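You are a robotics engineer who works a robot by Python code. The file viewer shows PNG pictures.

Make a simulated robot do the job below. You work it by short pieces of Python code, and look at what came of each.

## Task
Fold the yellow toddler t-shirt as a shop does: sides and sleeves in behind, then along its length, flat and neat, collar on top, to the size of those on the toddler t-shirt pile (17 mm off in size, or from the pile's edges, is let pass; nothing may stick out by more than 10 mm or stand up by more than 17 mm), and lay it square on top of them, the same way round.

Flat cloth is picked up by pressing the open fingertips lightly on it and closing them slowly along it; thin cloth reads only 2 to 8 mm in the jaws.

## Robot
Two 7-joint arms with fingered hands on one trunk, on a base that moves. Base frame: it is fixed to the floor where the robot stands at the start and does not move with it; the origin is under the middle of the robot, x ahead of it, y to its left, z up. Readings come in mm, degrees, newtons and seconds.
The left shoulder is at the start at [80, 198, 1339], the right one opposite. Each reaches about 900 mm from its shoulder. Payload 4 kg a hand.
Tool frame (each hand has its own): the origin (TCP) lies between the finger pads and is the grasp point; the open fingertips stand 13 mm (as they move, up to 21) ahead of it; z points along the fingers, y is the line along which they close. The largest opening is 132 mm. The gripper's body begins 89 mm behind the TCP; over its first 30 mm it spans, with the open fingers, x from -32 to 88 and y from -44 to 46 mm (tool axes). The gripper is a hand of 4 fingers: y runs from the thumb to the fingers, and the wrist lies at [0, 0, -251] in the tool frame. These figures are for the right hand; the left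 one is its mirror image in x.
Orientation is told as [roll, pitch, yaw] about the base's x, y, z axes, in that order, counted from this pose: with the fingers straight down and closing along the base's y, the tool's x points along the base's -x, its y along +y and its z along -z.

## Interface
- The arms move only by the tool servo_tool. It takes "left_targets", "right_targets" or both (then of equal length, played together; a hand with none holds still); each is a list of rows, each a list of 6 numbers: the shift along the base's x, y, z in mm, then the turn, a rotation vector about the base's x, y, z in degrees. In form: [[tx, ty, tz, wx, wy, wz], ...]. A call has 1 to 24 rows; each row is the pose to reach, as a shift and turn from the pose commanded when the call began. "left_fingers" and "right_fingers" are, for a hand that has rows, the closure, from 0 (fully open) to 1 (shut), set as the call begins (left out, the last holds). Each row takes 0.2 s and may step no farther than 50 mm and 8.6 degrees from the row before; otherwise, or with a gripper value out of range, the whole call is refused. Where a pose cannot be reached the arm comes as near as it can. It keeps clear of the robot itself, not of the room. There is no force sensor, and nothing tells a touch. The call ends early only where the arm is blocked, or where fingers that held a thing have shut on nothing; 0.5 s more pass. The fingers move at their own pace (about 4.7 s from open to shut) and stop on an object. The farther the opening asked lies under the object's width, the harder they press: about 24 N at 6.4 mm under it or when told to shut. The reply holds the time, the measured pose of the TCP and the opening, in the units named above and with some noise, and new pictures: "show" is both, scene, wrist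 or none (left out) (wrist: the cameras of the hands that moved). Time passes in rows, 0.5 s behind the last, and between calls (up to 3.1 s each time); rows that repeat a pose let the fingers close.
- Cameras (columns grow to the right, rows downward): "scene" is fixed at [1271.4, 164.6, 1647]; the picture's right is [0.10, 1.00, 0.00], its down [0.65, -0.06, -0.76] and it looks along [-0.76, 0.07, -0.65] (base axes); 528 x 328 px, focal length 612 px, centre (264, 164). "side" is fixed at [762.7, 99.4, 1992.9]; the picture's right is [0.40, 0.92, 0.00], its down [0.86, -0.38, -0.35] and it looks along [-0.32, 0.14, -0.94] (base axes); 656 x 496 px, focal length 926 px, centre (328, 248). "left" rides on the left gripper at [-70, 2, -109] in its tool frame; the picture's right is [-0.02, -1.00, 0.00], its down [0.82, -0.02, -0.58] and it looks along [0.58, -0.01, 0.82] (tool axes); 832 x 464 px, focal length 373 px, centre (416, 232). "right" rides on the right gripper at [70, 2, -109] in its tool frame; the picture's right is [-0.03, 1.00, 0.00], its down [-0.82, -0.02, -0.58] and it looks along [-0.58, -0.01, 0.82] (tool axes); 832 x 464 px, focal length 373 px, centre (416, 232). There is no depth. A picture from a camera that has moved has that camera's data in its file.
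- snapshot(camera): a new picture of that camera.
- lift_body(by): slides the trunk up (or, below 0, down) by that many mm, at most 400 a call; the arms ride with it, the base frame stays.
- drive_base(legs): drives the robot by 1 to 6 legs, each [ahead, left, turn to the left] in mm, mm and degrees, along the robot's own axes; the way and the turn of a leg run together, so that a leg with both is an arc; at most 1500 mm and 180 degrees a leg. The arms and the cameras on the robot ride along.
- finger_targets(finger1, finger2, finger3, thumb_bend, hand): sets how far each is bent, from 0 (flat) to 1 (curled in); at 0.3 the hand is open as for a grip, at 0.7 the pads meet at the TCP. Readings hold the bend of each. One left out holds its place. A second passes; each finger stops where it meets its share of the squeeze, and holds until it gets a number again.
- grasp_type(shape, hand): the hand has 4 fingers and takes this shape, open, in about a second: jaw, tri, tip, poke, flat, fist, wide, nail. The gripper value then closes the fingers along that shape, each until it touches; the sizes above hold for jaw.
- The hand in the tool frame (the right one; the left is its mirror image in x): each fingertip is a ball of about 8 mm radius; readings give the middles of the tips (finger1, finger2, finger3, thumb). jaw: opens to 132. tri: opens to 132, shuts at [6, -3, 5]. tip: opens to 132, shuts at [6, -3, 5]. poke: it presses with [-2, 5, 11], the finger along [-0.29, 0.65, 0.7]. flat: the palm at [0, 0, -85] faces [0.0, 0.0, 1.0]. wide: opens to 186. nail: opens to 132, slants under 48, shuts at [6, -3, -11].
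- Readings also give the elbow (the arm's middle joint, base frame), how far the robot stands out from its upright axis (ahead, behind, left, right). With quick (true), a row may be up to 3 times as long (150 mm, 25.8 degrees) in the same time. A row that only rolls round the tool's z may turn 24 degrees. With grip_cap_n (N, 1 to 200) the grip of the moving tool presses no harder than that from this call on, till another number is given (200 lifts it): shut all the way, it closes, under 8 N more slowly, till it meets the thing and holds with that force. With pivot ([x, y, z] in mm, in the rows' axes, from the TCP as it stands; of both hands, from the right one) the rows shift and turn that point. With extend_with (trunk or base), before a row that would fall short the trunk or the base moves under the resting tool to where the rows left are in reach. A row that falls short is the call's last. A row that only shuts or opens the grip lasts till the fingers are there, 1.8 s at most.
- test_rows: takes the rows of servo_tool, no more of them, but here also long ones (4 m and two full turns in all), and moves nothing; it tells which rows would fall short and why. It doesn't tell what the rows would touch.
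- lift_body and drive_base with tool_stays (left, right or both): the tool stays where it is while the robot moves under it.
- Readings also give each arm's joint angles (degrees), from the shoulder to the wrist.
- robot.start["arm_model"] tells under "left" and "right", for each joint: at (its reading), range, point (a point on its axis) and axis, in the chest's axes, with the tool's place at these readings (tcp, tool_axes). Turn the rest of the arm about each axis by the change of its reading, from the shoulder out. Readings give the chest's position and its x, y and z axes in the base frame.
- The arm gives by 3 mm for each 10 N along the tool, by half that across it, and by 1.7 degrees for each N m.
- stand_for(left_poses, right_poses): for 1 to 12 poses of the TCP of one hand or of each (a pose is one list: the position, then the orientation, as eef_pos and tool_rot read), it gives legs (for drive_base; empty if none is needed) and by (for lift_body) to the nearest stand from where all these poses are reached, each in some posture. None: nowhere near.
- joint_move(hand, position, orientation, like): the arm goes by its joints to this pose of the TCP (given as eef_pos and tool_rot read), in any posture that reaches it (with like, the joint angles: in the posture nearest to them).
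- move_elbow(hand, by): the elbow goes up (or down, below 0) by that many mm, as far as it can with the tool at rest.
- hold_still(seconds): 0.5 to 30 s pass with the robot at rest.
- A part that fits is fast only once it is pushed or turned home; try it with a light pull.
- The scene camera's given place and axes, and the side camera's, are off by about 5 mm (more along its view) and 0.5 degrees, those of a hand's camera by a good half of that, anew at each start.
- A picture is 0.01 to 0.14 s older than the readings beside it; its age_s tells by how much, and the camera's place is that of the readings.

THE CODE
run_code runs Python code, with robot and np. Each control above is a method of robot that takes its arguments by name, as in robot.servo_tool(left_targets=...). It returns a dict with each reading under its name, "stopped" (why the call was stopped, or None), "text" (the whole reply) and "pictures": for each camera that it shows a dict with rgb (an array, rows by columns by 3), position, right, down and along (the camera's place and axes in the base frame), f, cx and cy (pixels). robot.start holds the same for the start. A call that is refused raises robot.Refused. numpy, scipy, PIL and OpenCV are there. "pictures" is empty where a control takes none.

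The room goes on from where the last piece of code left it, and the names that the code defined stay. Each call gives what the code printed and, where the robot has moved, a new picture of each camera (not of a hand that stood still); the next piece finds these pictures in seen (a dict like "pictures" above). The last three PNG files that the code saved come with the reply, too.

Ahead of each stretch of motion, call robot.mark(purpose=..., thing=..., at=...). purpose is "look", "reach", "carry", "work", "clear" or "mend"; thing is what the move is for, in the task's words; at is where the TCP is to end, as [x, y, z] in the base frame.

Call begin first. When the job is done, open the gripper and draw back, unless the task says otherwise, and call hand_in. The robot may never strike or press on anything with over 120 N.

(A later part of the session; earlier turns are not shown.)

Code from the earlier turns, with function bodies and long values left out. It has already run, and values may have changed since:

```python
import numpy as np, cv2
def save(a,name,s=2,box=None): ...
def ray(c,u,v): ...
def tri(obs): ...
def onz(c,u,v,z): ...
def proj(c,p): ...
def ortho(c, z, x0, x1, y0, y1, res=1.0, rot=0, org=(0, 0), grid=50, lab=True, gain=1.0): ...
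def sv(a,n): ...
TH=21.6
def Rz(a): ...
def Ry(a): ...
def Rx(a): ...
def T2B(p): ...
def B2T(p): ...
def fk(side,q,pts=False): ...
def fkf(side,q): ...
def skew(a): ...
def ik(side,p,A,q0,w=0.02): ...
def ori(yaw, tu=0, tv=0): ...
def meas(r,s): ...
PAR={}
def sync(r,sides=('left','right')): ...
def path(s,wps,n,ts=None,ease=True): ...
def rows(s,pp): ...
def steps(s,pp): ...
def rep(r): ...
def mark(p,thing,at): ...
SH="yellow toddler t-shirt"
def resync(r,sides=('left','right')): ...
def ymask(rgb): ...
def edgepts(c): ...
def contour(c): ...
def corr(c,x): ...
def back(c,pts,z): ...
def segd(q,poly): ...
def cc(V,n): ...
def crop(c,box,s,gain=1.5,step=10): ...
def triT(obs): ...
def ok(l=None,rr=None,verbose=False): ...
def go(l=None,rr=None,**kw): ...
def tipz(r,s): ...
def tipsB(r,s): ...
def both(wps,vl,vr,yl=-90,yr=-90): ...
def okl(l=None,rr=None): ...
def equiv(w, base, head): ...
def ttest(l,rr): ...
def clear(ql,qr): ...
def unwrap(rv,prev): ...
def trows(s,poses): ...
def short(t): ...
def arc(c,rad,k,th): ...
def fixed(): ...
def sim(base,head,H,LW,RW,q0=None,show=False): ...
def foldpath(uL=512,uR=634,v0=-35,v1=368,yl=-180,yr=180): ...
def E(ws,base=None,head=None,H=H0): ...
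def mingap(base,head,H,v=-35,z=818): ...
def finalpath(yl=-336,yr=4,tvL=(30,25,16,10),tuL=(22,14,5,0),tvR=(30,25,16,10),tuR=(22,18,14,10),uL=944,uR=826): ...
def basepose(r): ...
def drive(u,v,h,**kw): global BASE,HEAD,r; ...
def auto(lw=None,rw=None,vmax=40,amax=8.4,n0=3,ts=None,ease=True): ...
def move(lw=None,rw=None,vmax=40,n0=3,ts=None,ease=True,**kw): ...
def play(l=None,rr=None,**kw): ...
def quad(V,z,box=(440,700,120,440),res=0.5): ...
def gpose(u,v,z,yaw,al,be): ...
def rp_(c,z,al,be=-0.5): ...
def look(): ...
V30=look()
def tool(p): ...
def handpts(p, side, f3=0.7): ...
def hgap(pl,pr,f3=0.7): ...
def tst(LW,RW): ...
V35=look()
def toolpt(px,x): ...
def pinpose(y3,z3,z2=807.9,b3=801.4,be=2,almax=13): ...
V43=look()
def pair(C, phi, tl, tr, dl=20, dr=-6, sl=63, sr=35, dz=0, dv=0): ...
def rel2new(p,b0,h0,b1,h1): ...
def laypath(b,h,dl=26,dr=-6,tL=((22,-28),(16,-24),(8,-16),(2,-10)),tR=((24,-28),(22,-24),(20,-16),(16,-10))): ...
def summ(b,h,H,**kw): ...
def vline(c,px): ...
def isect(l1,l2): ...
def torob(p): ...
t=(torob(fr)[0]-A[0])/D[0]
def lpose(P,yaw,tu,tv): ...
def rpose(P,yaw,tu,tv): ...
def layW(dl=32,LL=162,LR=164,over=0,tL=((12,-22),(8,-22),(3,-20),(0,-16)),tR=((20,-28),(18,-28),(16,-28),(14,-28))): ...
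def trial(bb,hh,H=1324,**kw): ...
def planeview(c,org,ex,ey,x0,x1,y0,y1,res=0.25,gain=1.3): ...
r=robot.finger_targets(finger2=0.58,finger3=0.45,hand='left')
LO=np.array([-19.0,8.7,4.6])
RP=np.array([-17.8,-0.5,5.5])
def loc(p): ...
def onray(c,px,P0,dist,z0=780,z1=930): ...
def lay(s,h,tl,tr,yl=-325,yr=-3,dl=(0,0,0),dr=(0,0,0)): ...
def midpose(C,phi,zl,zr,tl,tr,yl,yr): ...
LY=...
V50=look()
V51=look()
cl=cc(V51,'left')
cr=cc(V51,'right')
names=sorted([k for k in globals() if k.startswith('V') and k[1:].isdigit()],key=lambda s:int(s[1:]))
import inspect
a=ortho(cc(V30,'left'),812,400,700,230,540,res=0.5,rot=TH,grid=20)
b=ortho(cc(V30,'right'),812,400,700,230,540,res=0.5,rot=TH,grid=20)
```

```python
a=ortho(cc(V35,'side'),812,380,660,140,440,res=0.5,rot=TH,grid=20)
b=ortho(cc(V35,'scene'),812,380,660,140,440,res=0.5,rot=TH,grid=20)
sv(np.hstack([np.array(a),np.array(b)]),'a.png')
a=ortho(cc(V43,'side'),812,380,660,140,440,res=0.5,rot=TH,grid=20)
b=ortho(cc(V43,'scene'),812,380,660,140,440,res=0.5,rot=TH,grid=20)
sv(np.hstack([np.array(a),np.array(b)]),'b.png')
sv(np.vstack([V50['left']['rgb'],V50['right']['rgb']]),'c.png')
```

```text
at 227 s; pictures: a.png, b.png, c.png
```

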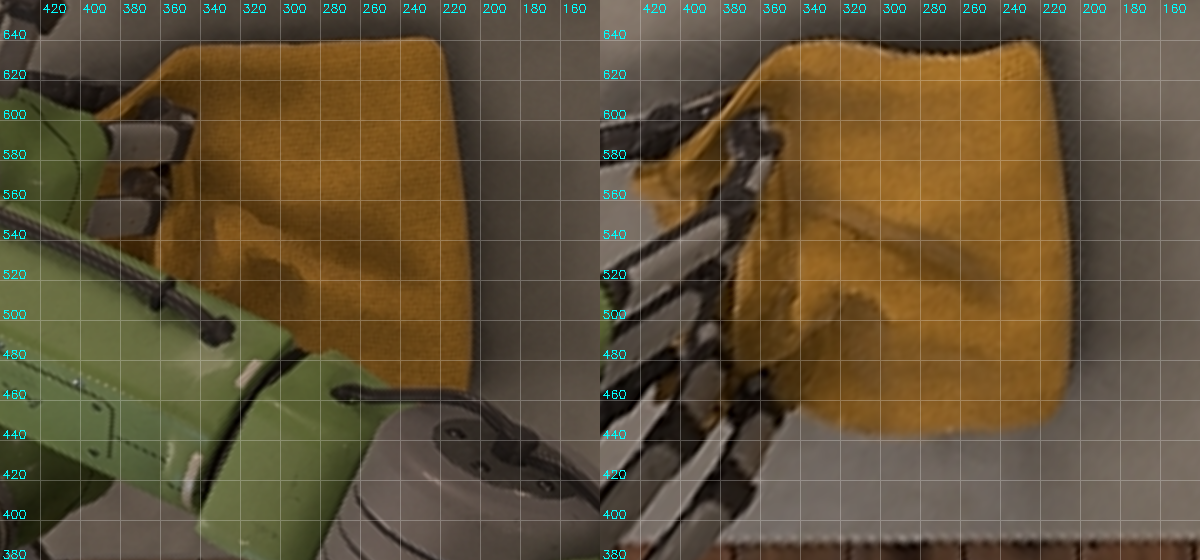

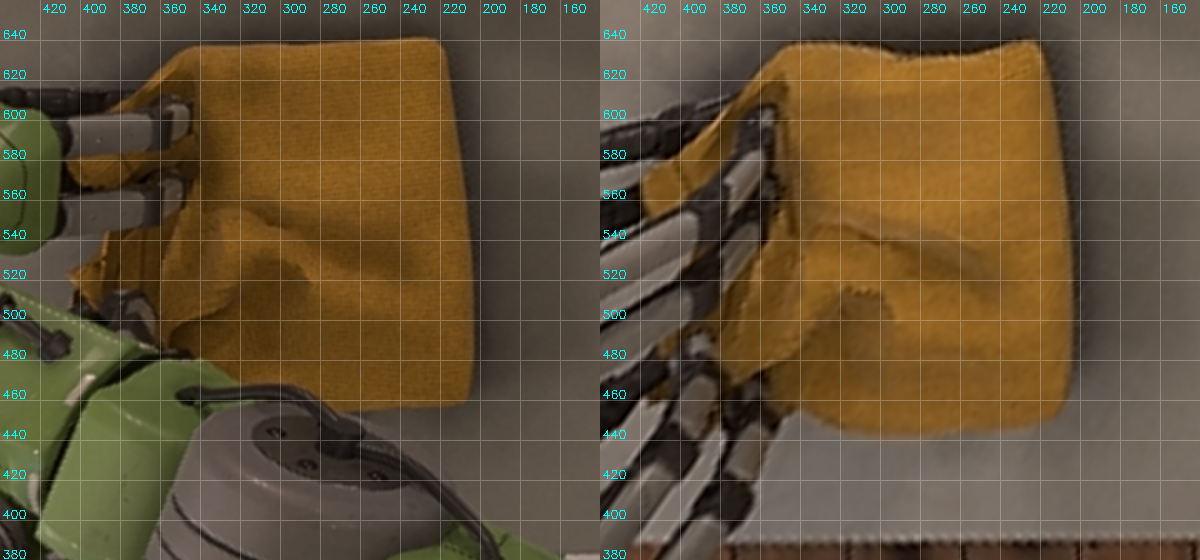

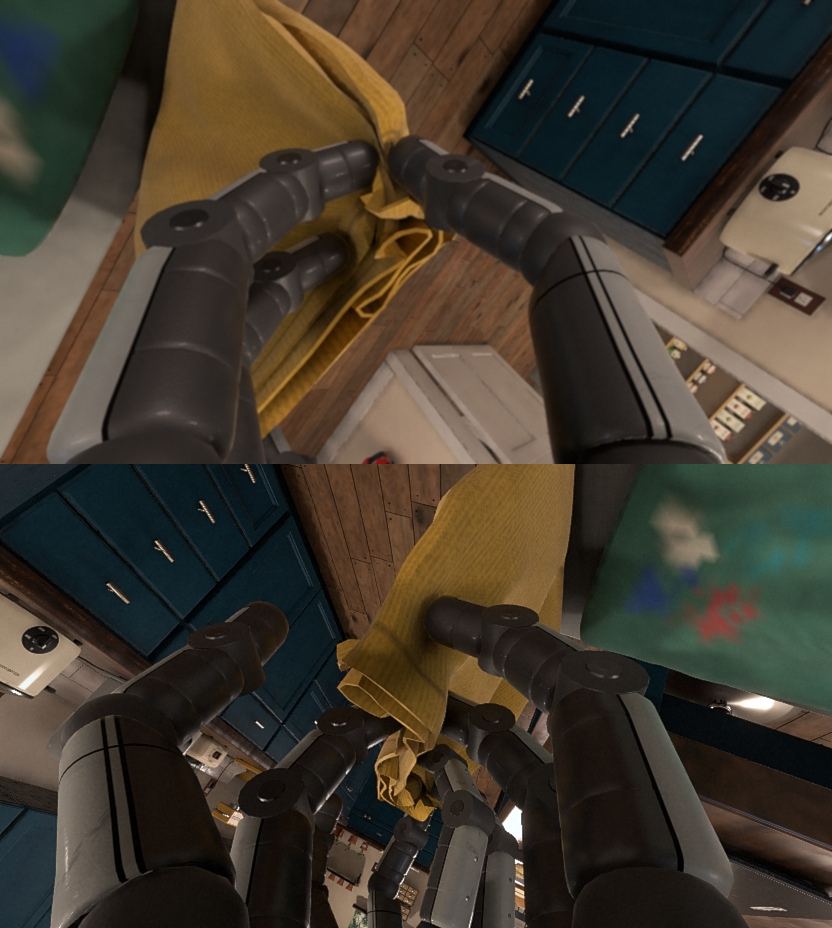

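```python
LY2=[lay(138,64,(4,-19),(17,-18),dl=(-4,-2,0),dr=(-4,10,0)),
     lay(150,44,(2,-17),(15,-16),dl=(-4,-2,0),dr=(-4,11,0)),
     lay(157,27,(1,-15),(13,-14),dl=(-3,0,0),dr=(-3,11,0))]
print([round(hgap(x,y)) for x,y in LY2])
t=tst([x for x,y in LY2],[y for x,y in LY2]); print(t if not isinstance(t,dict) else t.get('text','')[:400])
for x,y in LY2: print(x.round(1),y.round(1))
```

```text
Traceback (most recent call last):
  File "code142", line 4, in <module>
    print([round(hgap(x,y)) for x,y in LY2])
           ~~~~~^^^^^^^^^^^
TypeError: type tuple doesn't define __round__ method
at 227 s; pictures: none, as the robot has not moved
```

```python
print([hgap(x,y) for x,y in LY2])
print([hgap(x,y) for x,y in LY[-2:]])
t=tst([x for x,y in LY2],[y for x,y in LY2]); print(t if not isinstance(t,dict) else t.get('text','')[:400])
for x,y in LY2: print(x.round(1),y.round(1))
```

```text
[(np.float64(41.8), array([ 897., -210.,  926.]), array([ 840., -214.,  899.])), (np.float64(43.4), array([ 897., -199.,  909.]), array([ 839., -195.,  880.])), (np.float64(43.9), array([ 899., -190.,  893.]), array([ 840., -188.,  864.]))]
[(np.float64(42.1), array([ 901., -196.,  907.]), array([ 842., -192.,  884.])), (np.float64(42.3), array([ 901., -189.,  892.]), array([ 842., -185.,  869.]))]
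(True, 'every row is in reach')
[ 945.5 -252.6  910.5 -325.     4.   -19. ] [ 821.4 -233.1  899.6   -3.    17.   -18. ]
[ 944.9 -240.6  890.  -325.     2.   -17. ] [ 820.6 -219.9  880.3   -3.    15.   -16. ]
[ 945.3 -231.7  872.3 -325.     1.   -15. ] [ 821.1 -212.7  864.    -3.    13.   -14. ]
at 230 s; pictures: scene, side
```

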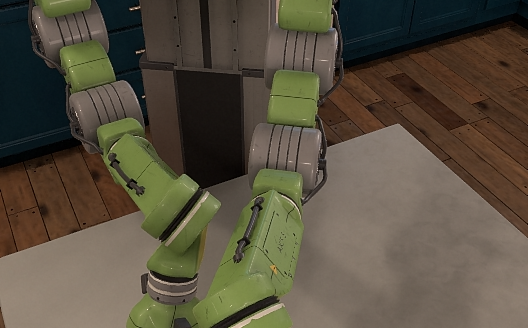

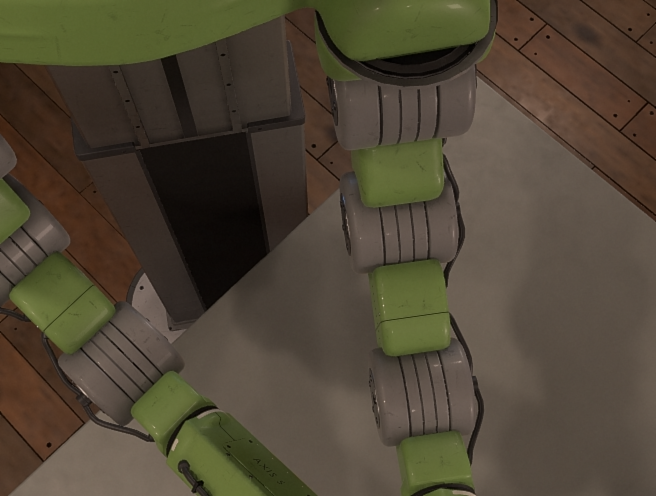

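```python
mark('carry',SH,LY2[-1][1][:3])
move([x for x,y in LY2],[y for x,y in LY2],n0=9)
V52=look()
cl=cc(V52,'left'); cr=cc(V52,'right')
a=ortho(cr,845,760,1040,-440,-130,res=0.5,rot=TH,grid=20)
b=ortho(cl,845,760,1040,-440,-130,res=0.5,rot=TH,grid=20)
sv(np.hstack([np.array(a),np.array(b)]),'a.png')
```

```text
rows 9
t 232.6 stopped None chest z 1320.2
left [ 945.7 -231.6  871.8] err [ 0.3  0.1 -0.5] aerr [-0.1  0.   0.1] open 2.1 q [  -0.   25.   28.   47.   48. -110. -163.]
   tips y [ 16.5  30.5 -49.4  -0.2] z [4.8 5.1 4.9 4.1] lowest [853.1 854.4 872.4 857.1] bend [0.65, 0.57, 0.45, 0.7]
right [ 821.8 -212.5  864. ] err [0.6 0.2 0. ] aerr [-0.2 -0.2 -0.1] open 45.8 q [-39.   9.  42.  50. 131. 108.  60.]
   tips y [ 11.9   9.2  -8.5 -48.5] z [5.5 5.  5.8 4.8] lowest [843.7 853.3 856.8 858.6] bend [0.68, 0.69, 0.69, 0.46]
at 233 s; pictures: scene, right, left, side, a.png
```

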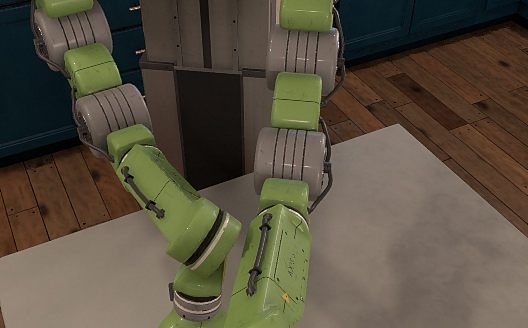

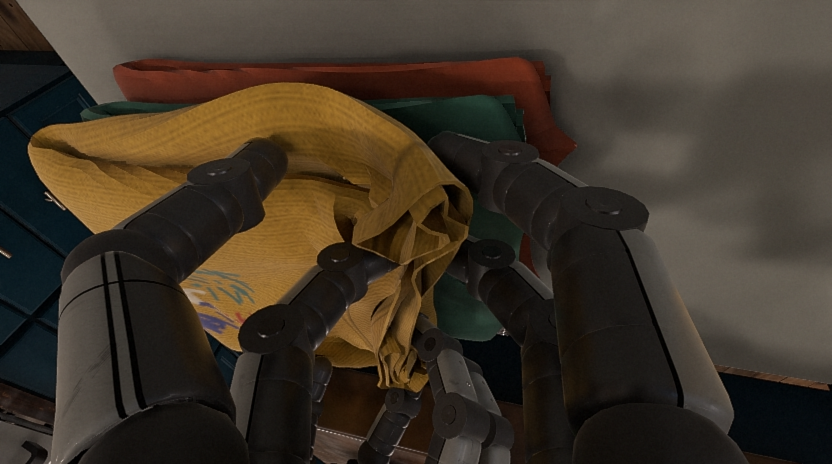

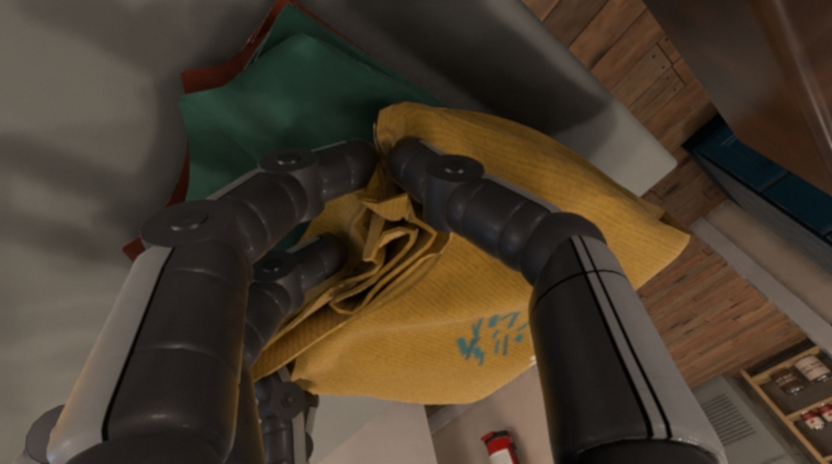

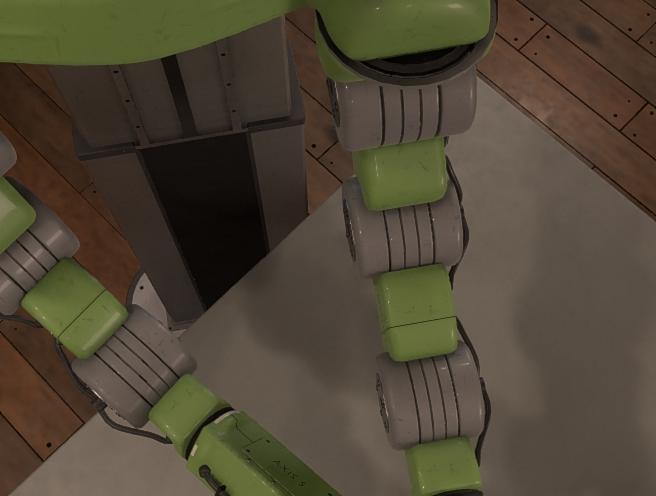

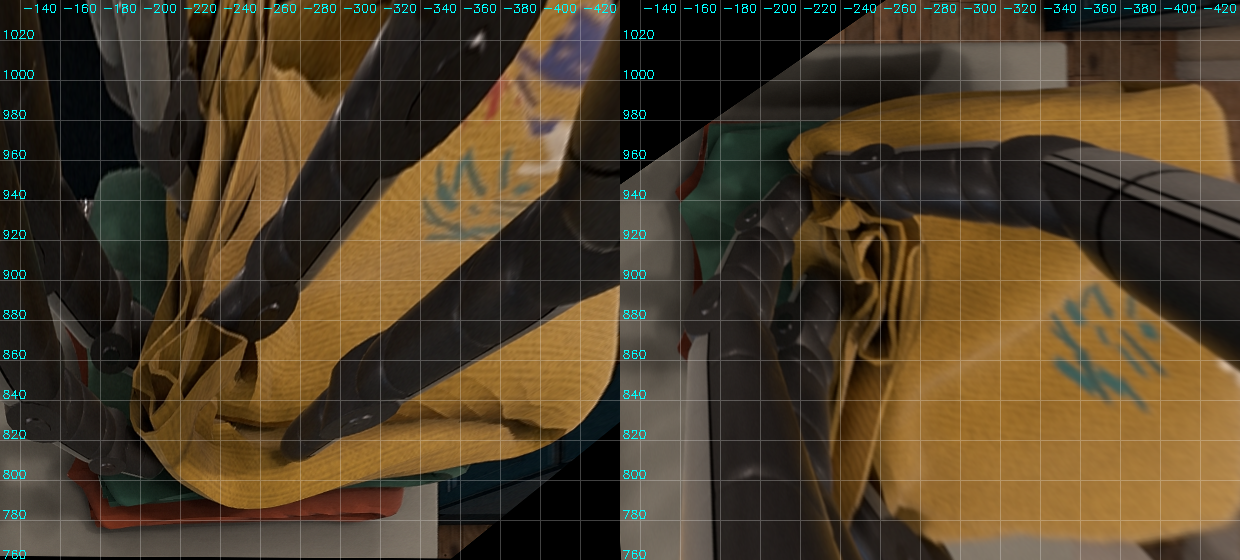

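```python
print(B2T(cl['position']).round(0),B2T(cr['position']).round(0))
sv(crop(cl,(360,80,720,420),2.6,step=20),'a.png')
sv(crop(cr,(10,40,400,380),2.6,step=20),'b.png')
for z in (836,842,848,854,860,866):
    print(z,'L',back(cl,[(690,237),(660,208),(520,124),(410,102),(533,362),(470,403),(298,390)],z)[:,:2].round(0).tolist())
    print('    R',back(cr,[(28,148),(45,126),(82,113),(140,113),(290,84),(100,104),(200,316),(238,351)],z)[:,:2].round(0).tolist())
```

```text
[1004. -167.  968.] [ 728. -185.  950.]
836 L [[997.0, -438.0], [999.0, -388.0], [989.0, -271.0], [971.0, -225.0], [841.0, -458.0], [763.0, -453.0], [755.0, -283.0]]
    R [[835.0, -438.0], [819.0, -408.0], [810.0, -376.0], [808.0, -342.0], [791.0, -263.0], [805.0, -361.0], [1026.0, -443.0], [1105.0, -441.0]]
842 L [[997.0, -426.0], [999.0, -378.0], [989.0, -266.0], [973.0, -222.0], [849.0, -444.0], [774.0, -440.0], [766.0, -277.0]]
    R [[830.0, -424.0], [815.0, -397.0], [806.0, -366.0], [804.0, -334.0], [788.0, -259.0], [801.0, -352.0], [1011.0, -429.0], [1085.0, -428.0]]
848 L [[997.0, -413.0], [999.0, -368.0], [990.0, -261.0], [974.0, -219.0], [856.0, -431.0], [785.0, -427.0], [778.0, -272.0]]
    R [[824.0, -411.0], [810.0, -385.0], [801.0, -356.0], [800.0, -326.0], [785.0, -255.0], [797.0, -343.0], [995.0, -416.0], [1065.0, -414.0]]
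854 L [[998.0, -401.0], [999.0, -358.0], [991.0, -256.0], [976.0, -217.0], [864.0, -418.0], [795.0, -414.0], [789.0, -267.0]]
    R [[818.0, -398.0], [805.0, -373.0], [797.0, -346.0], [795.0, -317.0], [781.0, -251.0], [793.0, -333.0], [979.0, -402.0], [1045.0, -401.0]]
860 L [[998.0, -389.0], [999.0, -348.0], [991.0, -252.0], [977.0, -214.0], [871.0, -405.0], [806.0, -401.0], [800.0, -262.0]]
    R [[813.0, -384.0], [800.0, -361.0], [793.0, -336.0], [791.0, -309.0], [778.0, -247.0], [789.0, -324.0], [963.0, -388.0], [1025.0, -387.0]]
866 L [[998.0, -376.0], [1000.0, -338.0], [992.0, -247.0], [979.0, -212.0], [878.0, -391.0], [817.0, -388.0], [812.0, -256.0]]
    R [[807.0, -371.0], [795.0, -350.0], [789.0, -326.0], [787.0, -301.0], [775.0, -243.0], [785.0, -315.0], [948.0, -375.0], [1005.0, -374.0]]
at 233 s; pictures: a.png, b.png
```

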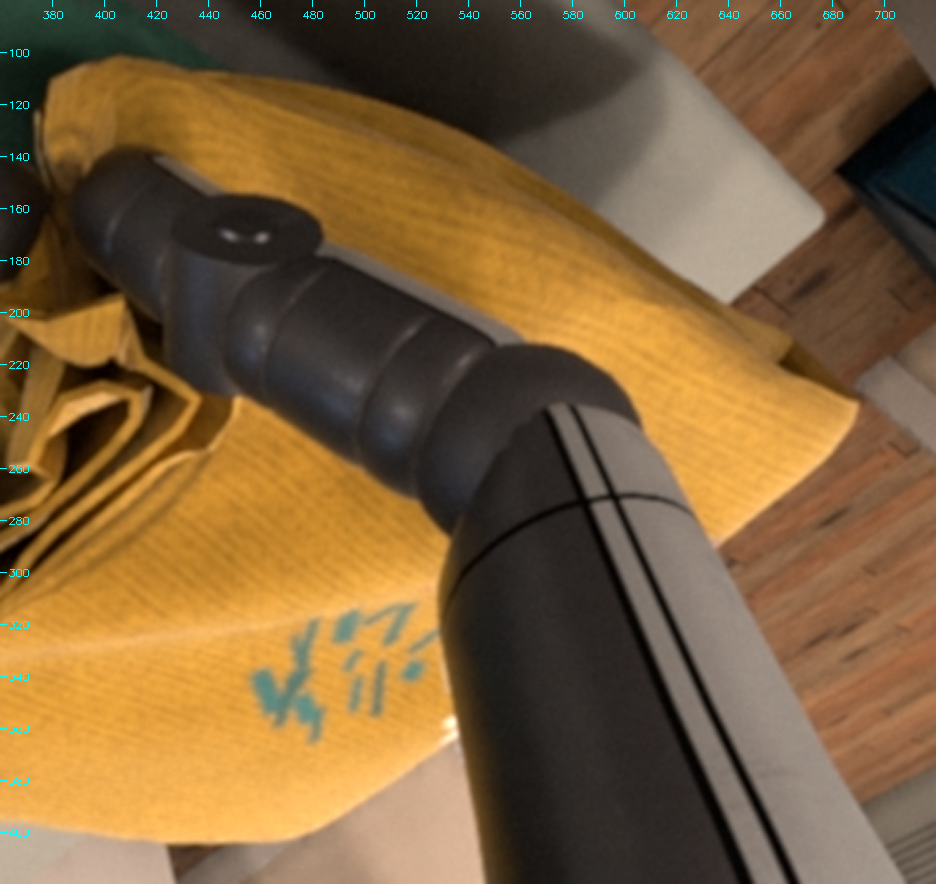

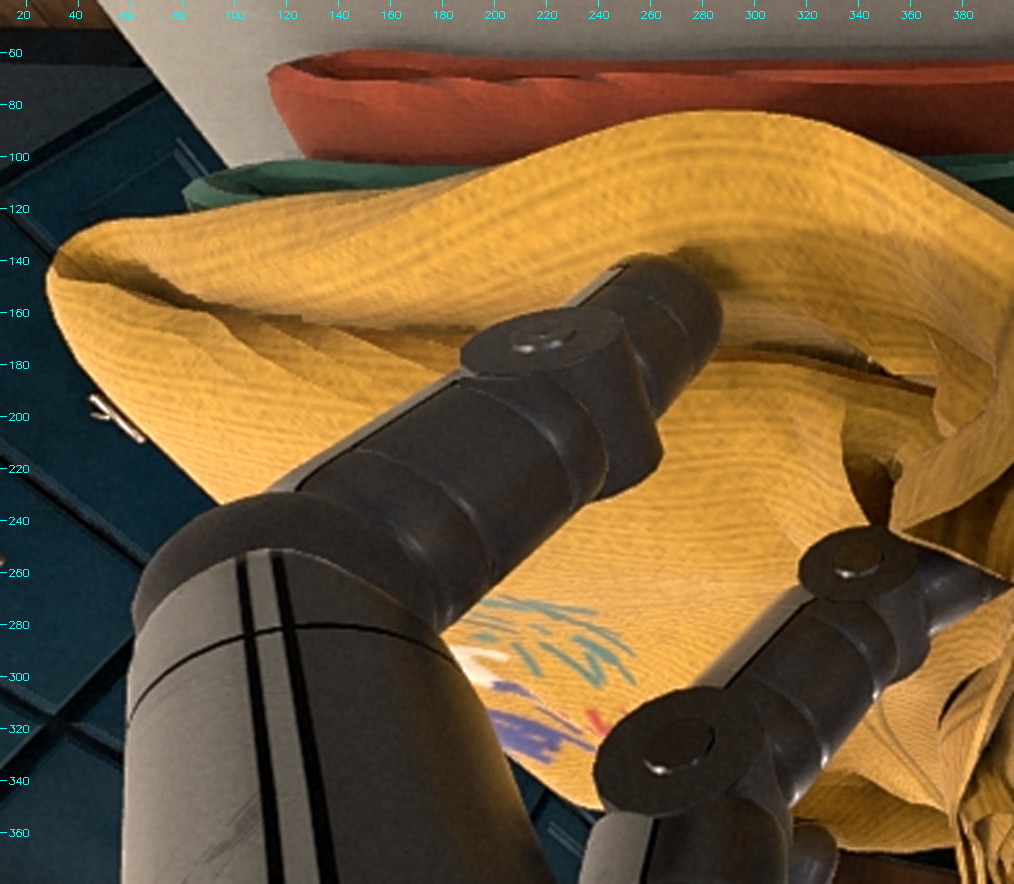

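```python
LY3=[lay(170,25,(1,-15),(12,-14),dl=(-8,0,0),dr=(-7,10,0))]
print(tst([x for x,y in LY3],[y for x,y in LY3]), LY3)
mark('carry',SH,LY3[-1][1][:3])
move([x for x,y in LY3],[y for x,y in LY3],n0=4)
V53=look()
cl=cc(V53,'left'); cr=cc(V53,'right')
a=ortho(cr,850,760,1040,-440,-130,res=0.5,rot=TH,grid=20)
b=ortho(cl,850,760,1040,-440,-130,res=0.5,rot=TH,grid=20)
sv(np.hstack([np.array(a),np.array(b)]),'a.png')
```

```text
(True, 'every row is in reach') [(array([ 939.5, -219. ,  870.3, -325. ,    1. ,  -15. ]), array([ 816.4, -200.9,  862.3,   -3. ,   12. ,  -14. ]))]
rows 4
t 234.0 stopped None chest z 1320.2
left [ 940.1 -219.   870.5] err [0.6 0.1 0.2] aerr [-0.2 -0.   0.1] open 2.1 q [   0.   22.   30.   50.   48. -112. -163.]
   tips y [ 16.5  30.5 -49.4  -0.2] z [4.8 5.1 4.9 4.1] lowest [851.8 853.1 871.2 855.8] bend [0.65, 0.57, 0.45, 0.7]
right [ 817.2 -201.5  862. ] err [ 0.8 -0.5 -0.3] aerr [ 0.2 -0.1  0.2] open 45.8 q [-40.   9.  43.  49. 130. 109.  60.]
   tips y [ 11.9  10.5  -9.5 -48.5] z [5.5 5.  5.7 4.8] lowest [842.1 850.8 854.8 856.6] bend [0.68, 0.69, 0.69, 0.46]
at 234 s; pictures: scene, right, left, side, a.png
```

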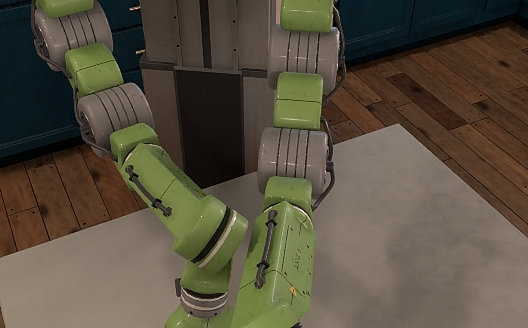

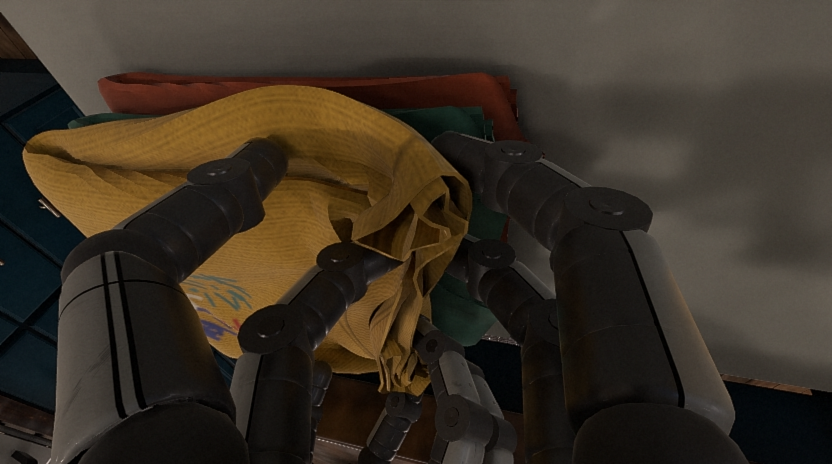

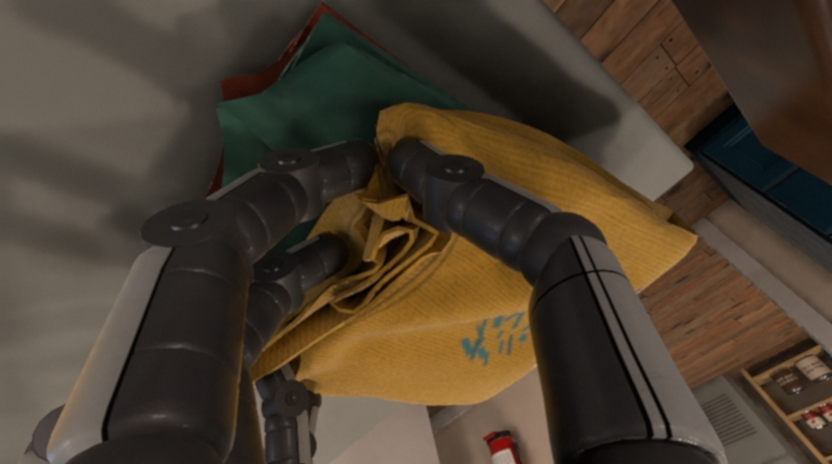

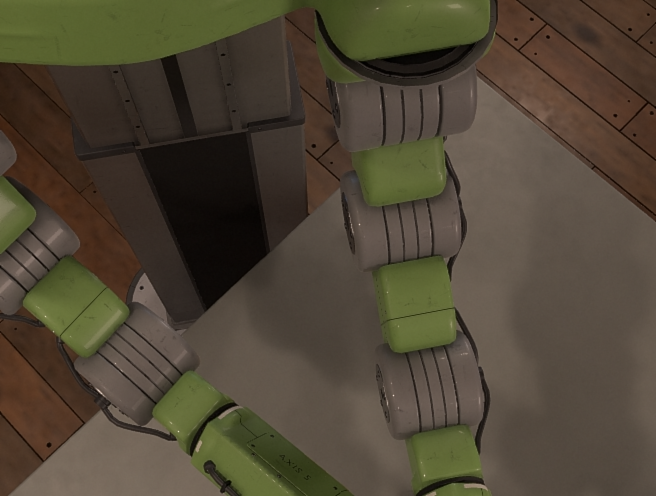

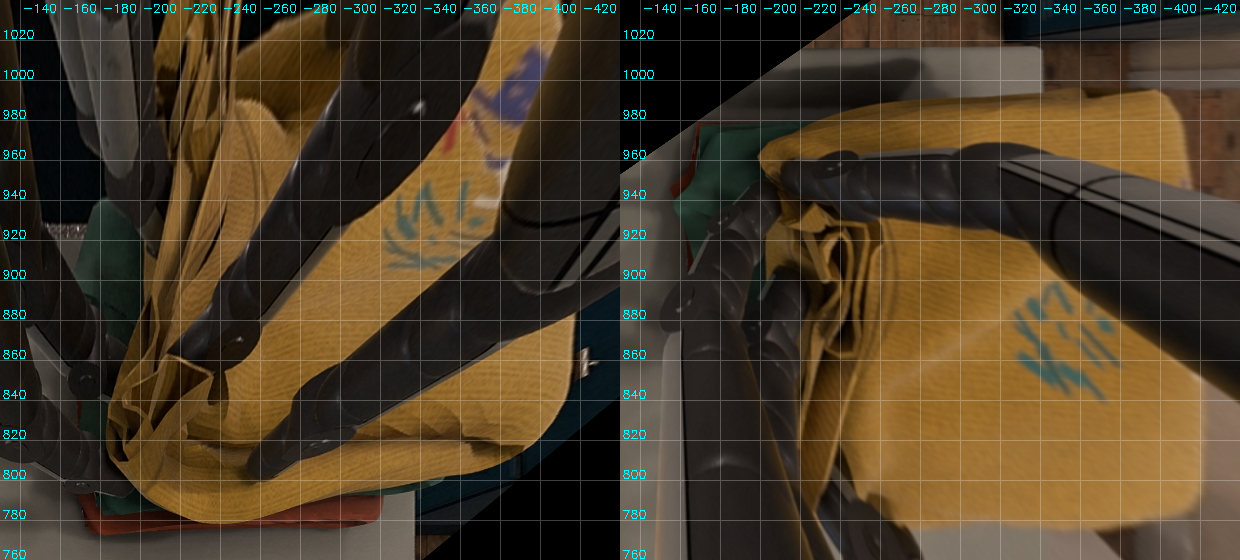

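```python
print('green collar tip',back(cc(V52,'left'),[(180,97)],832).round(0),back(cl,[(218,104)],832).round(0))
print('green near fold corner',back(cc(V52,'right'),[(82,113)],830).round(0),back(cr,[(69,125)],830).round(0))
for z in (848,854,860,866):
    print(z,'L',back(cl,[(697,237),(533,366),(470,404)],z)[:,:2].round(0).tolist(),'R',back(cr,[(23,152),(45,131),(290,86)],z)[:,:2].round(0).tolist())
for s in ('left','right'):
    print(s,[B2T(p).round(0).tolist() for p in tipsB(r,s)])
sv(crop(cr,(290,90,560,410),3,gain=1.5,step=20),'a.png')
sv(crop(cl,(230,80,500,420),3,gain=1.5,step=20),'b.png')
```

```text
green collar tip [[ 930. -158.  832.]] [[ 929. -156.  832.]]
green near fold corner [[ 814. -386.  830.]] [[ 815. -386.  830.]]
848 L [[995.0, -402.0], [848.0, -421.0], [780.0, -413.0]] R [[819.0, -400.0], [806.0, -371.0], [780.0, -243.0]]
854 L [[995.0, -390.0], [856.0, -407.0], [792.0, -400.0]] R [[814.0, -386.0], [801.0, -360.0], [777.0, -239.0]]
860 L [[995.0, -377.0], [863.0, -394.0], [803.0, -386.0]] R [[808.0, -373.0], [796.0, -348.0], [773.0, -235.0]]
866 L [[995.0, -365.0], [871.0, -380.0], [814.0, -373.0]] R [[803.0, -360.0], [791.0, -337.0], [770.0, -231.0]]
left [[945.0, -198.0, 860.0], [908.0, -206.0, 861.0], [955.0, -269.0, 879.0], [957.0, -209.0, 864.0]]
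right [[801.0, -191.0, 850.0], [837.0, -192.0, 859.0], [836.0, -212.0, 863.0], [798.0, -250.0, 865.0]]
at 234 s; pictures: a.png, b.png
```

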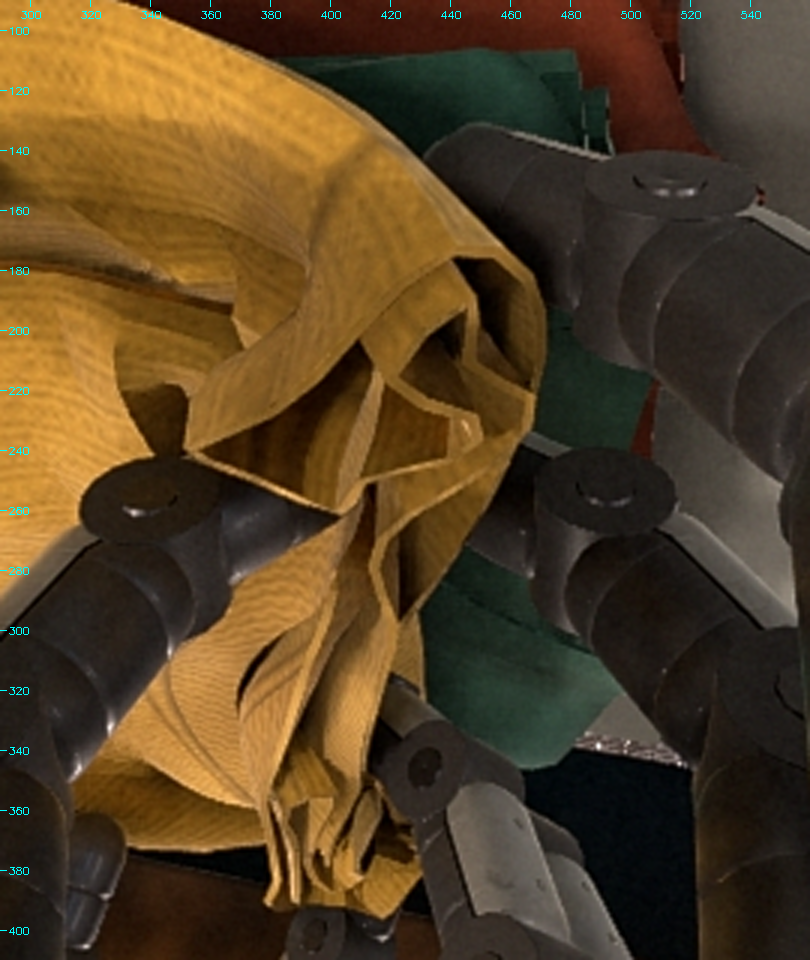

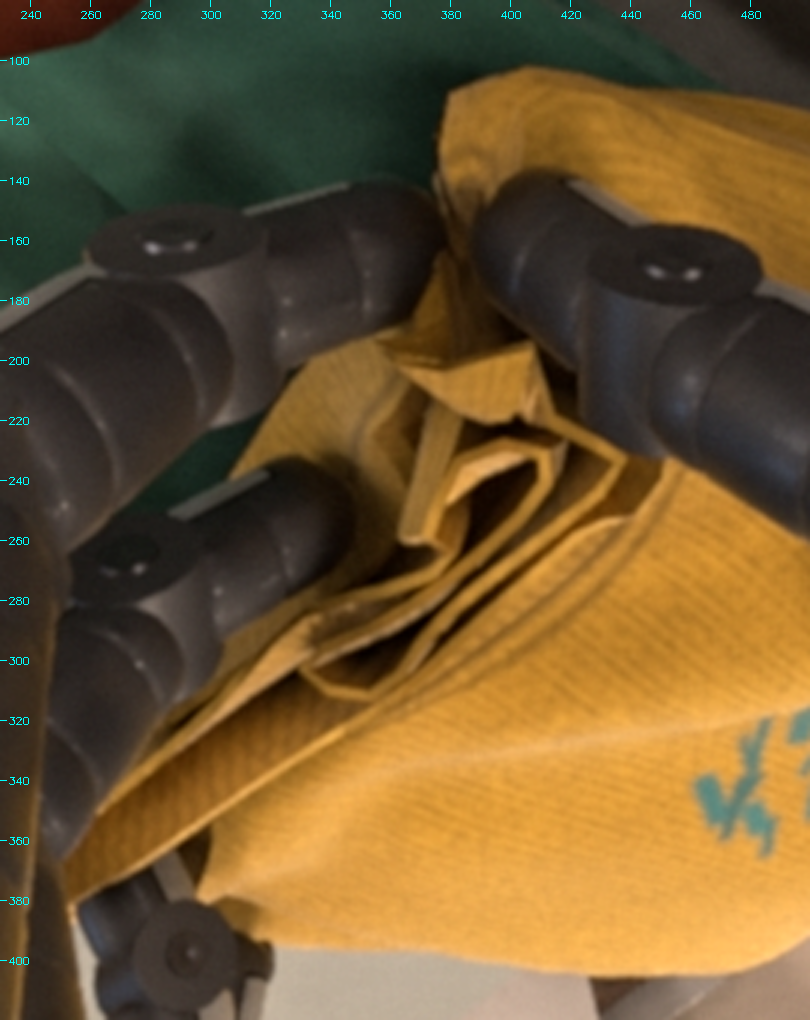

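```python
mark('clear',SH,PAR['right'][:3])
r=robot.finger_targets(finger1=0.56,finger2=0.53,finger3=0.66,thumb_bend=0.46,hand='right')
r=robot.finger_targets(finger1=0.54,finger2=0.50,finger3=0.45,thumb_bend=0.66,hand='left')
V54=look()
print(r['left_bend'],r['right_bend'])
for s in ('left','right'):
    print(s,[B2T(p).round(0).tolist() for p in tipsB(r,s)])
```

```text
[0.54, 0.5, 0.45, 0.66] [0.57, 0.53, 0.66, 0.47]
left [[936.0, -183.0, 856.0], [902.0, -197.0, 859.0], [955.0, -268.0, 879.0], [963.0, -220.0, 865.0]]
right [[802.0, -174.0, 846.0], [837.0, -167.0, 852.0], [835.0, -216.0, 864.0], [798.0, -249.0, 865.0]]
at 237 s; pictures: scene, right, left, side
```

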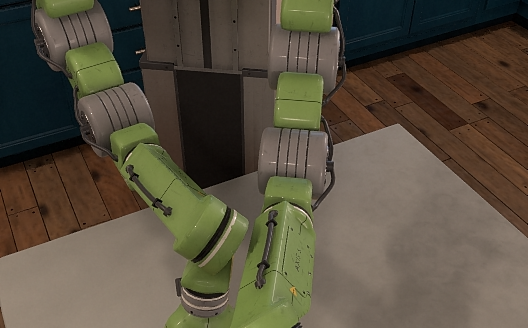

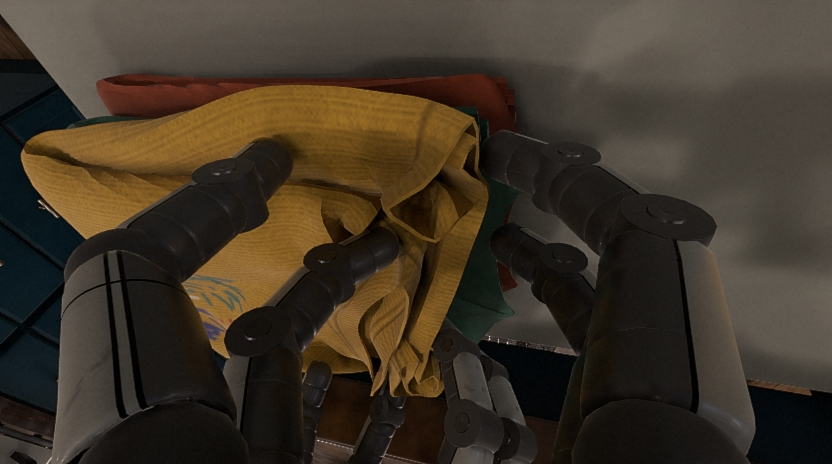

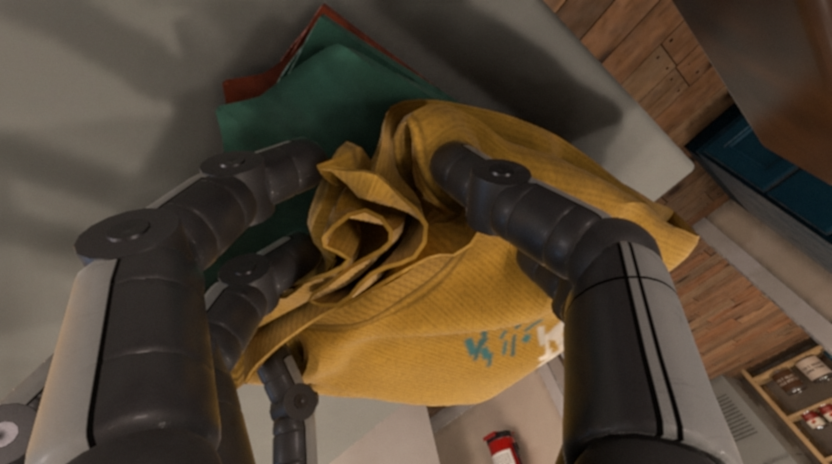

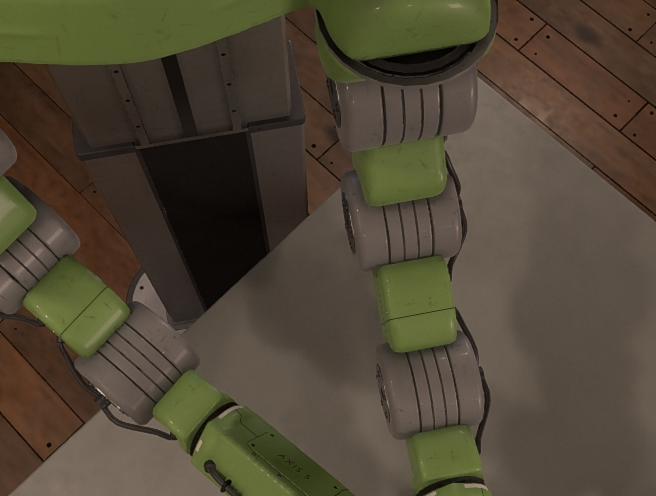

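```python
cl=cc(V54,'left'); cr=cc(V54,'right')
sv(crop(cr,(270,80,540,410),3,gain=1.6,step=20),'a.png')
sv(crop(cl,(215,80,520,420),3,gain=1.5,step=20),'b.png')
```

```text
at 237 s; pictures: a.png, b.png
```

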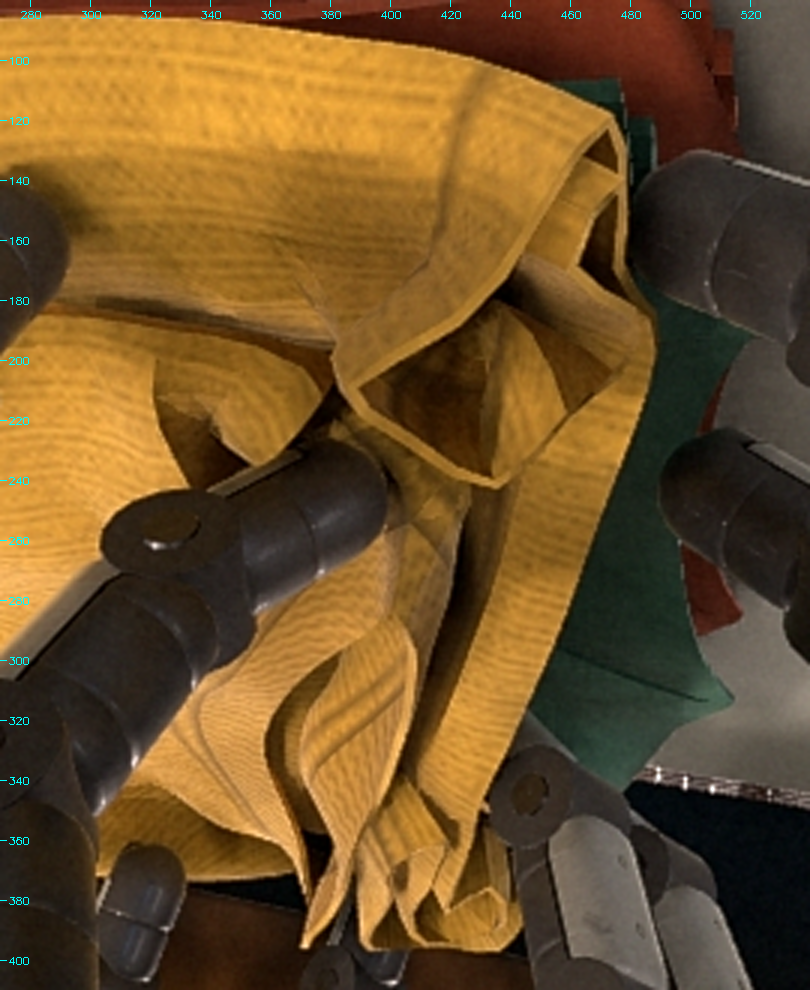

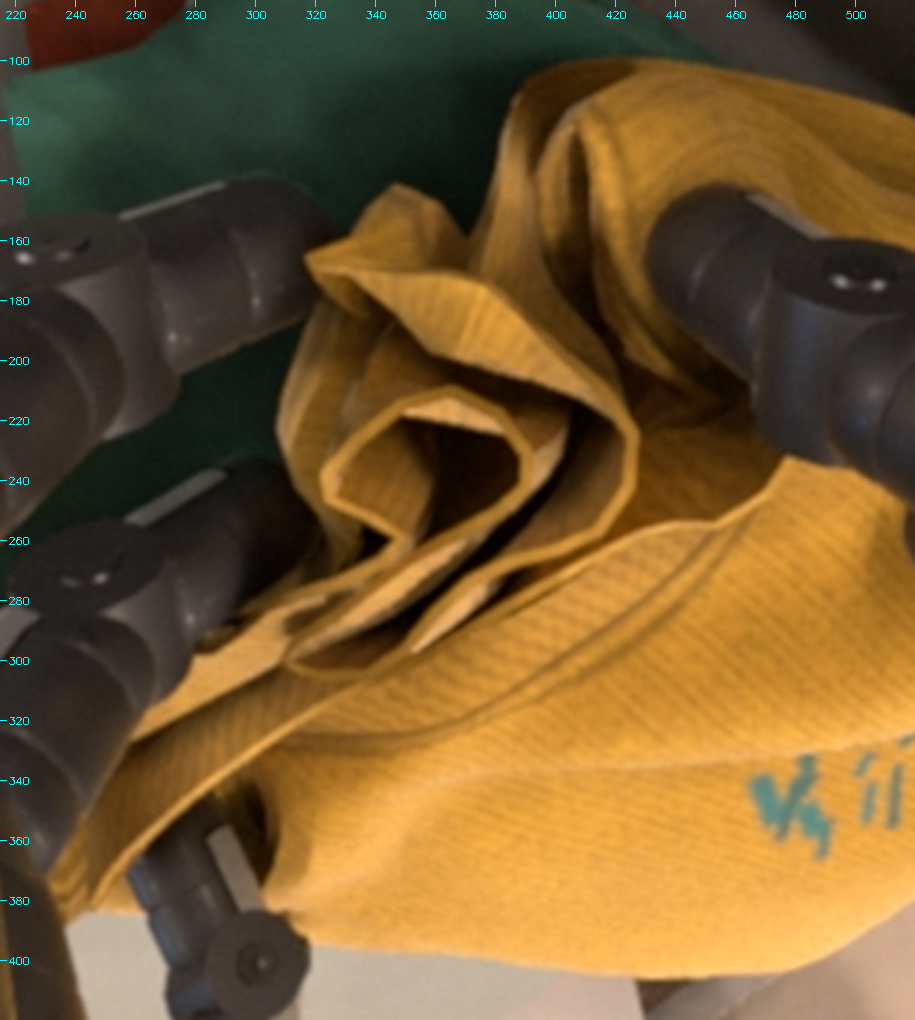

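```python
def tipsP(p,side,bends):
    ys=np.interp(bends,[0.31,0.41,0.46,0.54,0.6,0.69],[72,56,48,35,25,9])
    sx=1 if side=='right' else -1
    loc=np.array([[18*sx,ys[0],5],[-18*sx,ys[1],5],[-18*sx,-ys[2],5],[18*sx,-ys[3],5]])
    P,R=tool(p)
    return P+loc@R.T
print(tipsP(PAR['right'],'right',r['right_bend']).round(0)); print(tipsP(PAR['left'],'left',r['left_bend']).round(0))
LW=[[937,-196,868,-325,1,-9],[934,-160,867.5,-325,1,-6],[932,-135,872,-325,1,-6],[935,-125,915,-325,3,-10]]
RW=[[815,-178,865,-3,9,-8],[813,-145,865,-3,8,-6],[811,-118,870,-3,8,-6],[806,-115,912,-3,12,-10]]
for l_,r_ in zip(LW,RW):
    print(tipsP(l_,'left',[0.54,0.5,0.6,0.66]).round(0).tolist(),'\n   ',tipsP(r_,'right',[0.56,0.53,0.66,0.46]).round(0).tolist(),hgap(np.array(l_),np.array(r_))[0])
print(tst(LW,RW))
```

```text
[[ 801. -173.  847.]
 [ 837. -167.  853.]
 [ 834. -216.  865.]
 [ 797. -247.  864.]]
[[ 934. -183.  855.]
 [ 901. -198.  859.]
 [ 953. -269.  879.]
 [ 963. -222.  866.]]
[[932.0, -158.0, 857.0], [899.0, -174.0, 859.0], [937.0, -227.0, 868.0], [960.0, -198.0, 864.0]] 
    [[800.0, -147.0, 853.0], [835.0, -143.0, 858.0], [833.0, -193.0, 865.0], [796.0, -226.0, 863.0]] 40.5
[[929.0, -122.0, 858.0], [896.0, -137.0, 859.0], [934.0, -191.0, 866.0], [957.0, -162.0, 863.0]] 
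    [[798.0, -113.0, 854.0], [833.0, -110.0, 859.0], [831.0, -160.0, 864.0], [793.0, -193.0, 862.0]] 39.0
[[927.0, -97.0, 863.0], [894.0, -112.0, 864.0], [932.0, -166.0, 870.0], [955.0, -137.0, 868.0]] 
    [[796.0, -86.0, 859.0], [831.0, -83.0, 864.0], [829.0, -133.0, 869.0], [791.0, -166.0, 867.0]] 39.3
[[930.0, -88.0, 903.0], [897.0, -103.0, 904.0], [935.0, -156.0, 915.0], [958.0, -127.0, 912.0]] 
    [[791.0, -84.0, 898.0], [826.0, -80.0, 905.0], [824.0, -130.0, 913.0], [787.0, -163.0, 911.0]] 44.8
(False, 'right hand would fall short: row 2, 3 (row 2: the arm would meet the other arm; short by 14.0 mm and 1.0 degrees; the last pose is in reach with the trunk moved by -250.0')
at 237 s; pictures: scene, side
```

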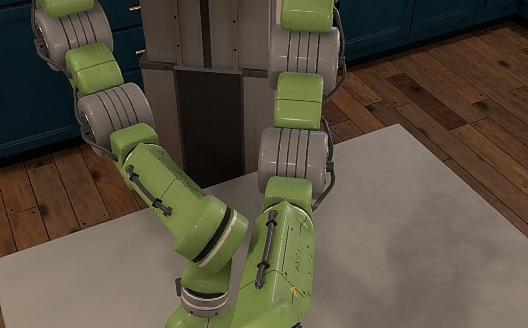

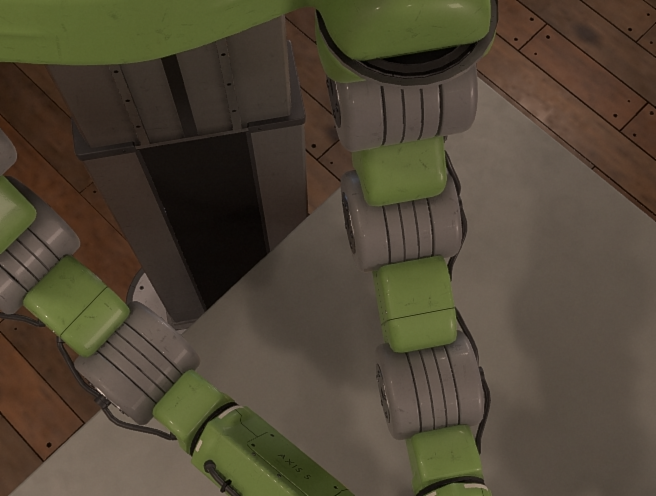

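```python
LW=[[937,-196,868,-325,0,-9],[935,-160,867.5,-325,0,-7],[934,-132,872,-325,0,-7],[940,-120,915,-325,0,-12]]
RW=[[816,-182,865,-3,13,-9],[814,-150,865,-3,14,-8],[812,-124,870,-3,15,-8],[802,-122,912,-3,18,-12]]
for l_,r_ in zip(LW,RW):
    print(tipsP(l_,'left',[0.54,0.5,0.6,0.66]).round(0).tolist(),'\n   ',tipsP(r_,'right',[0.56,0.53,0.66,0.46]).round(0).tolist(),hgap(np.array(l_),np.array(r_))[0])
print(tst(LW,RW))
```

```text
[[932.0, -158.0, 857.0], [898.0, -173.0, 859.0], [937.0, -227.0, 868.0], [960.0, -198.0, 863.0]] 
    [[801.0, -151.0, 851.0], [837.0, -147.0, 859.0], [834.0, -197.0, 866.0], [797.0, -230.0, 863.0]] 40.2
[[930.0, -122.0, 858.0], [896.0, -137.0, 860.0], [935.0, -191.0, 866.0], [958.0, -162.0, 863.0]] 
    [[799.0, -119.0, 852.0], [835.0, -115.0, 860.0], [832.0, -165.0, 866.0], [795.0, -198.0, 862.0]] 39.9
[[929.0, -94.0, 862.0], [895.0, -109.0, 864.0], [934.0, -163.0, 871.0], [957.0, -134.0, 867.0]] 
    [[798.0, -93.0, 857.0], [833.0, -89.0, 865.0], [830.0, -139.0, 872.0], [794.0, -172.0, 867.0]] 40.6
[[935.0, -83.0, 902.0], [901.0, -98.0, 905.0], [940.0, -151.0, 917.0], [963.0, -122.0, 910.0]] 
    [[788.0, -92.0, 896.0], [822.0, -87.0, 906.0], [820.0, -137.0, 916.0], [784.0, -170.0, 911.0]] 56.5
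(True, 'every row is in reach')
at 237 s; pictures: scene, side
```

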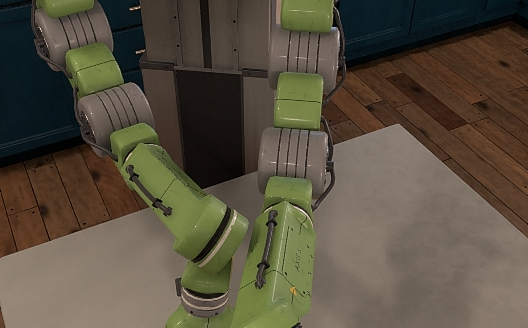

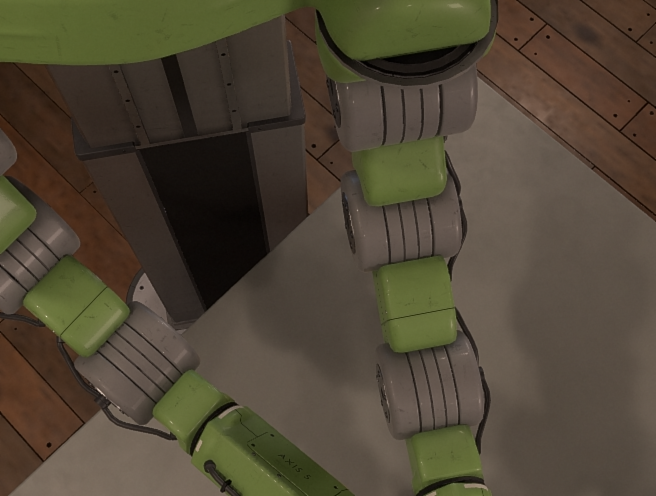

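```python
mark('work',SH,RW[1][:3])
r=robot.finger_targets(finger1=0.54,finger2=0.50,finger3=0.60,thumb_bend=0.66,hand='left')
move(LW[:2],RW[:2],n0=9)
V55=look()
cl=cc(V55,'left'); cr=cc(V55,'right')
a=ortho(cr,850,760,1040,-440,-130,res=0.5,rot=TH,grid=20)
b=ortho(cl,850,760,1040,-440,-130,res=0.5,rot=TH,grid=20)
sv(np.hstack([np.array(a),np.array(b)]),'a.png')
```

```text
rows 9
t 240.2 stopped None chest z 1320.2
left [ 935.6 -160.   867. ] err [ 0.6 -0.  -0.5] aerr [-0.1 -0.1  0. ] open 33.6 q [   3.   17.   35.   51.   48. -123. -160.]
   tips y [ 33.8  41.4 -24.6 -13.5] z [4.8 4.3 5.7 5.4] lowest [849.5 851.7 857.1 853.7] bend [0.54, 0.5, 0.6, 0.66]
right [ 814.9 -149.4  864.6] err [ 0.9  0.6 -0.4] aerr [0.1 0.1 0.2] open 64.3 q [-43.   8.  43.  52. 135. 109.  64.]
   tips y [ 32.4  36.  -14.2 -48.8] z [4.9 5.7 5.4 4.6] lowest [843.5 851.  857.6 853.9] bend [0.56, 0.53, 0.66, 0.47]
at 240 s; pictures: scene, right, left, side, a.png
```

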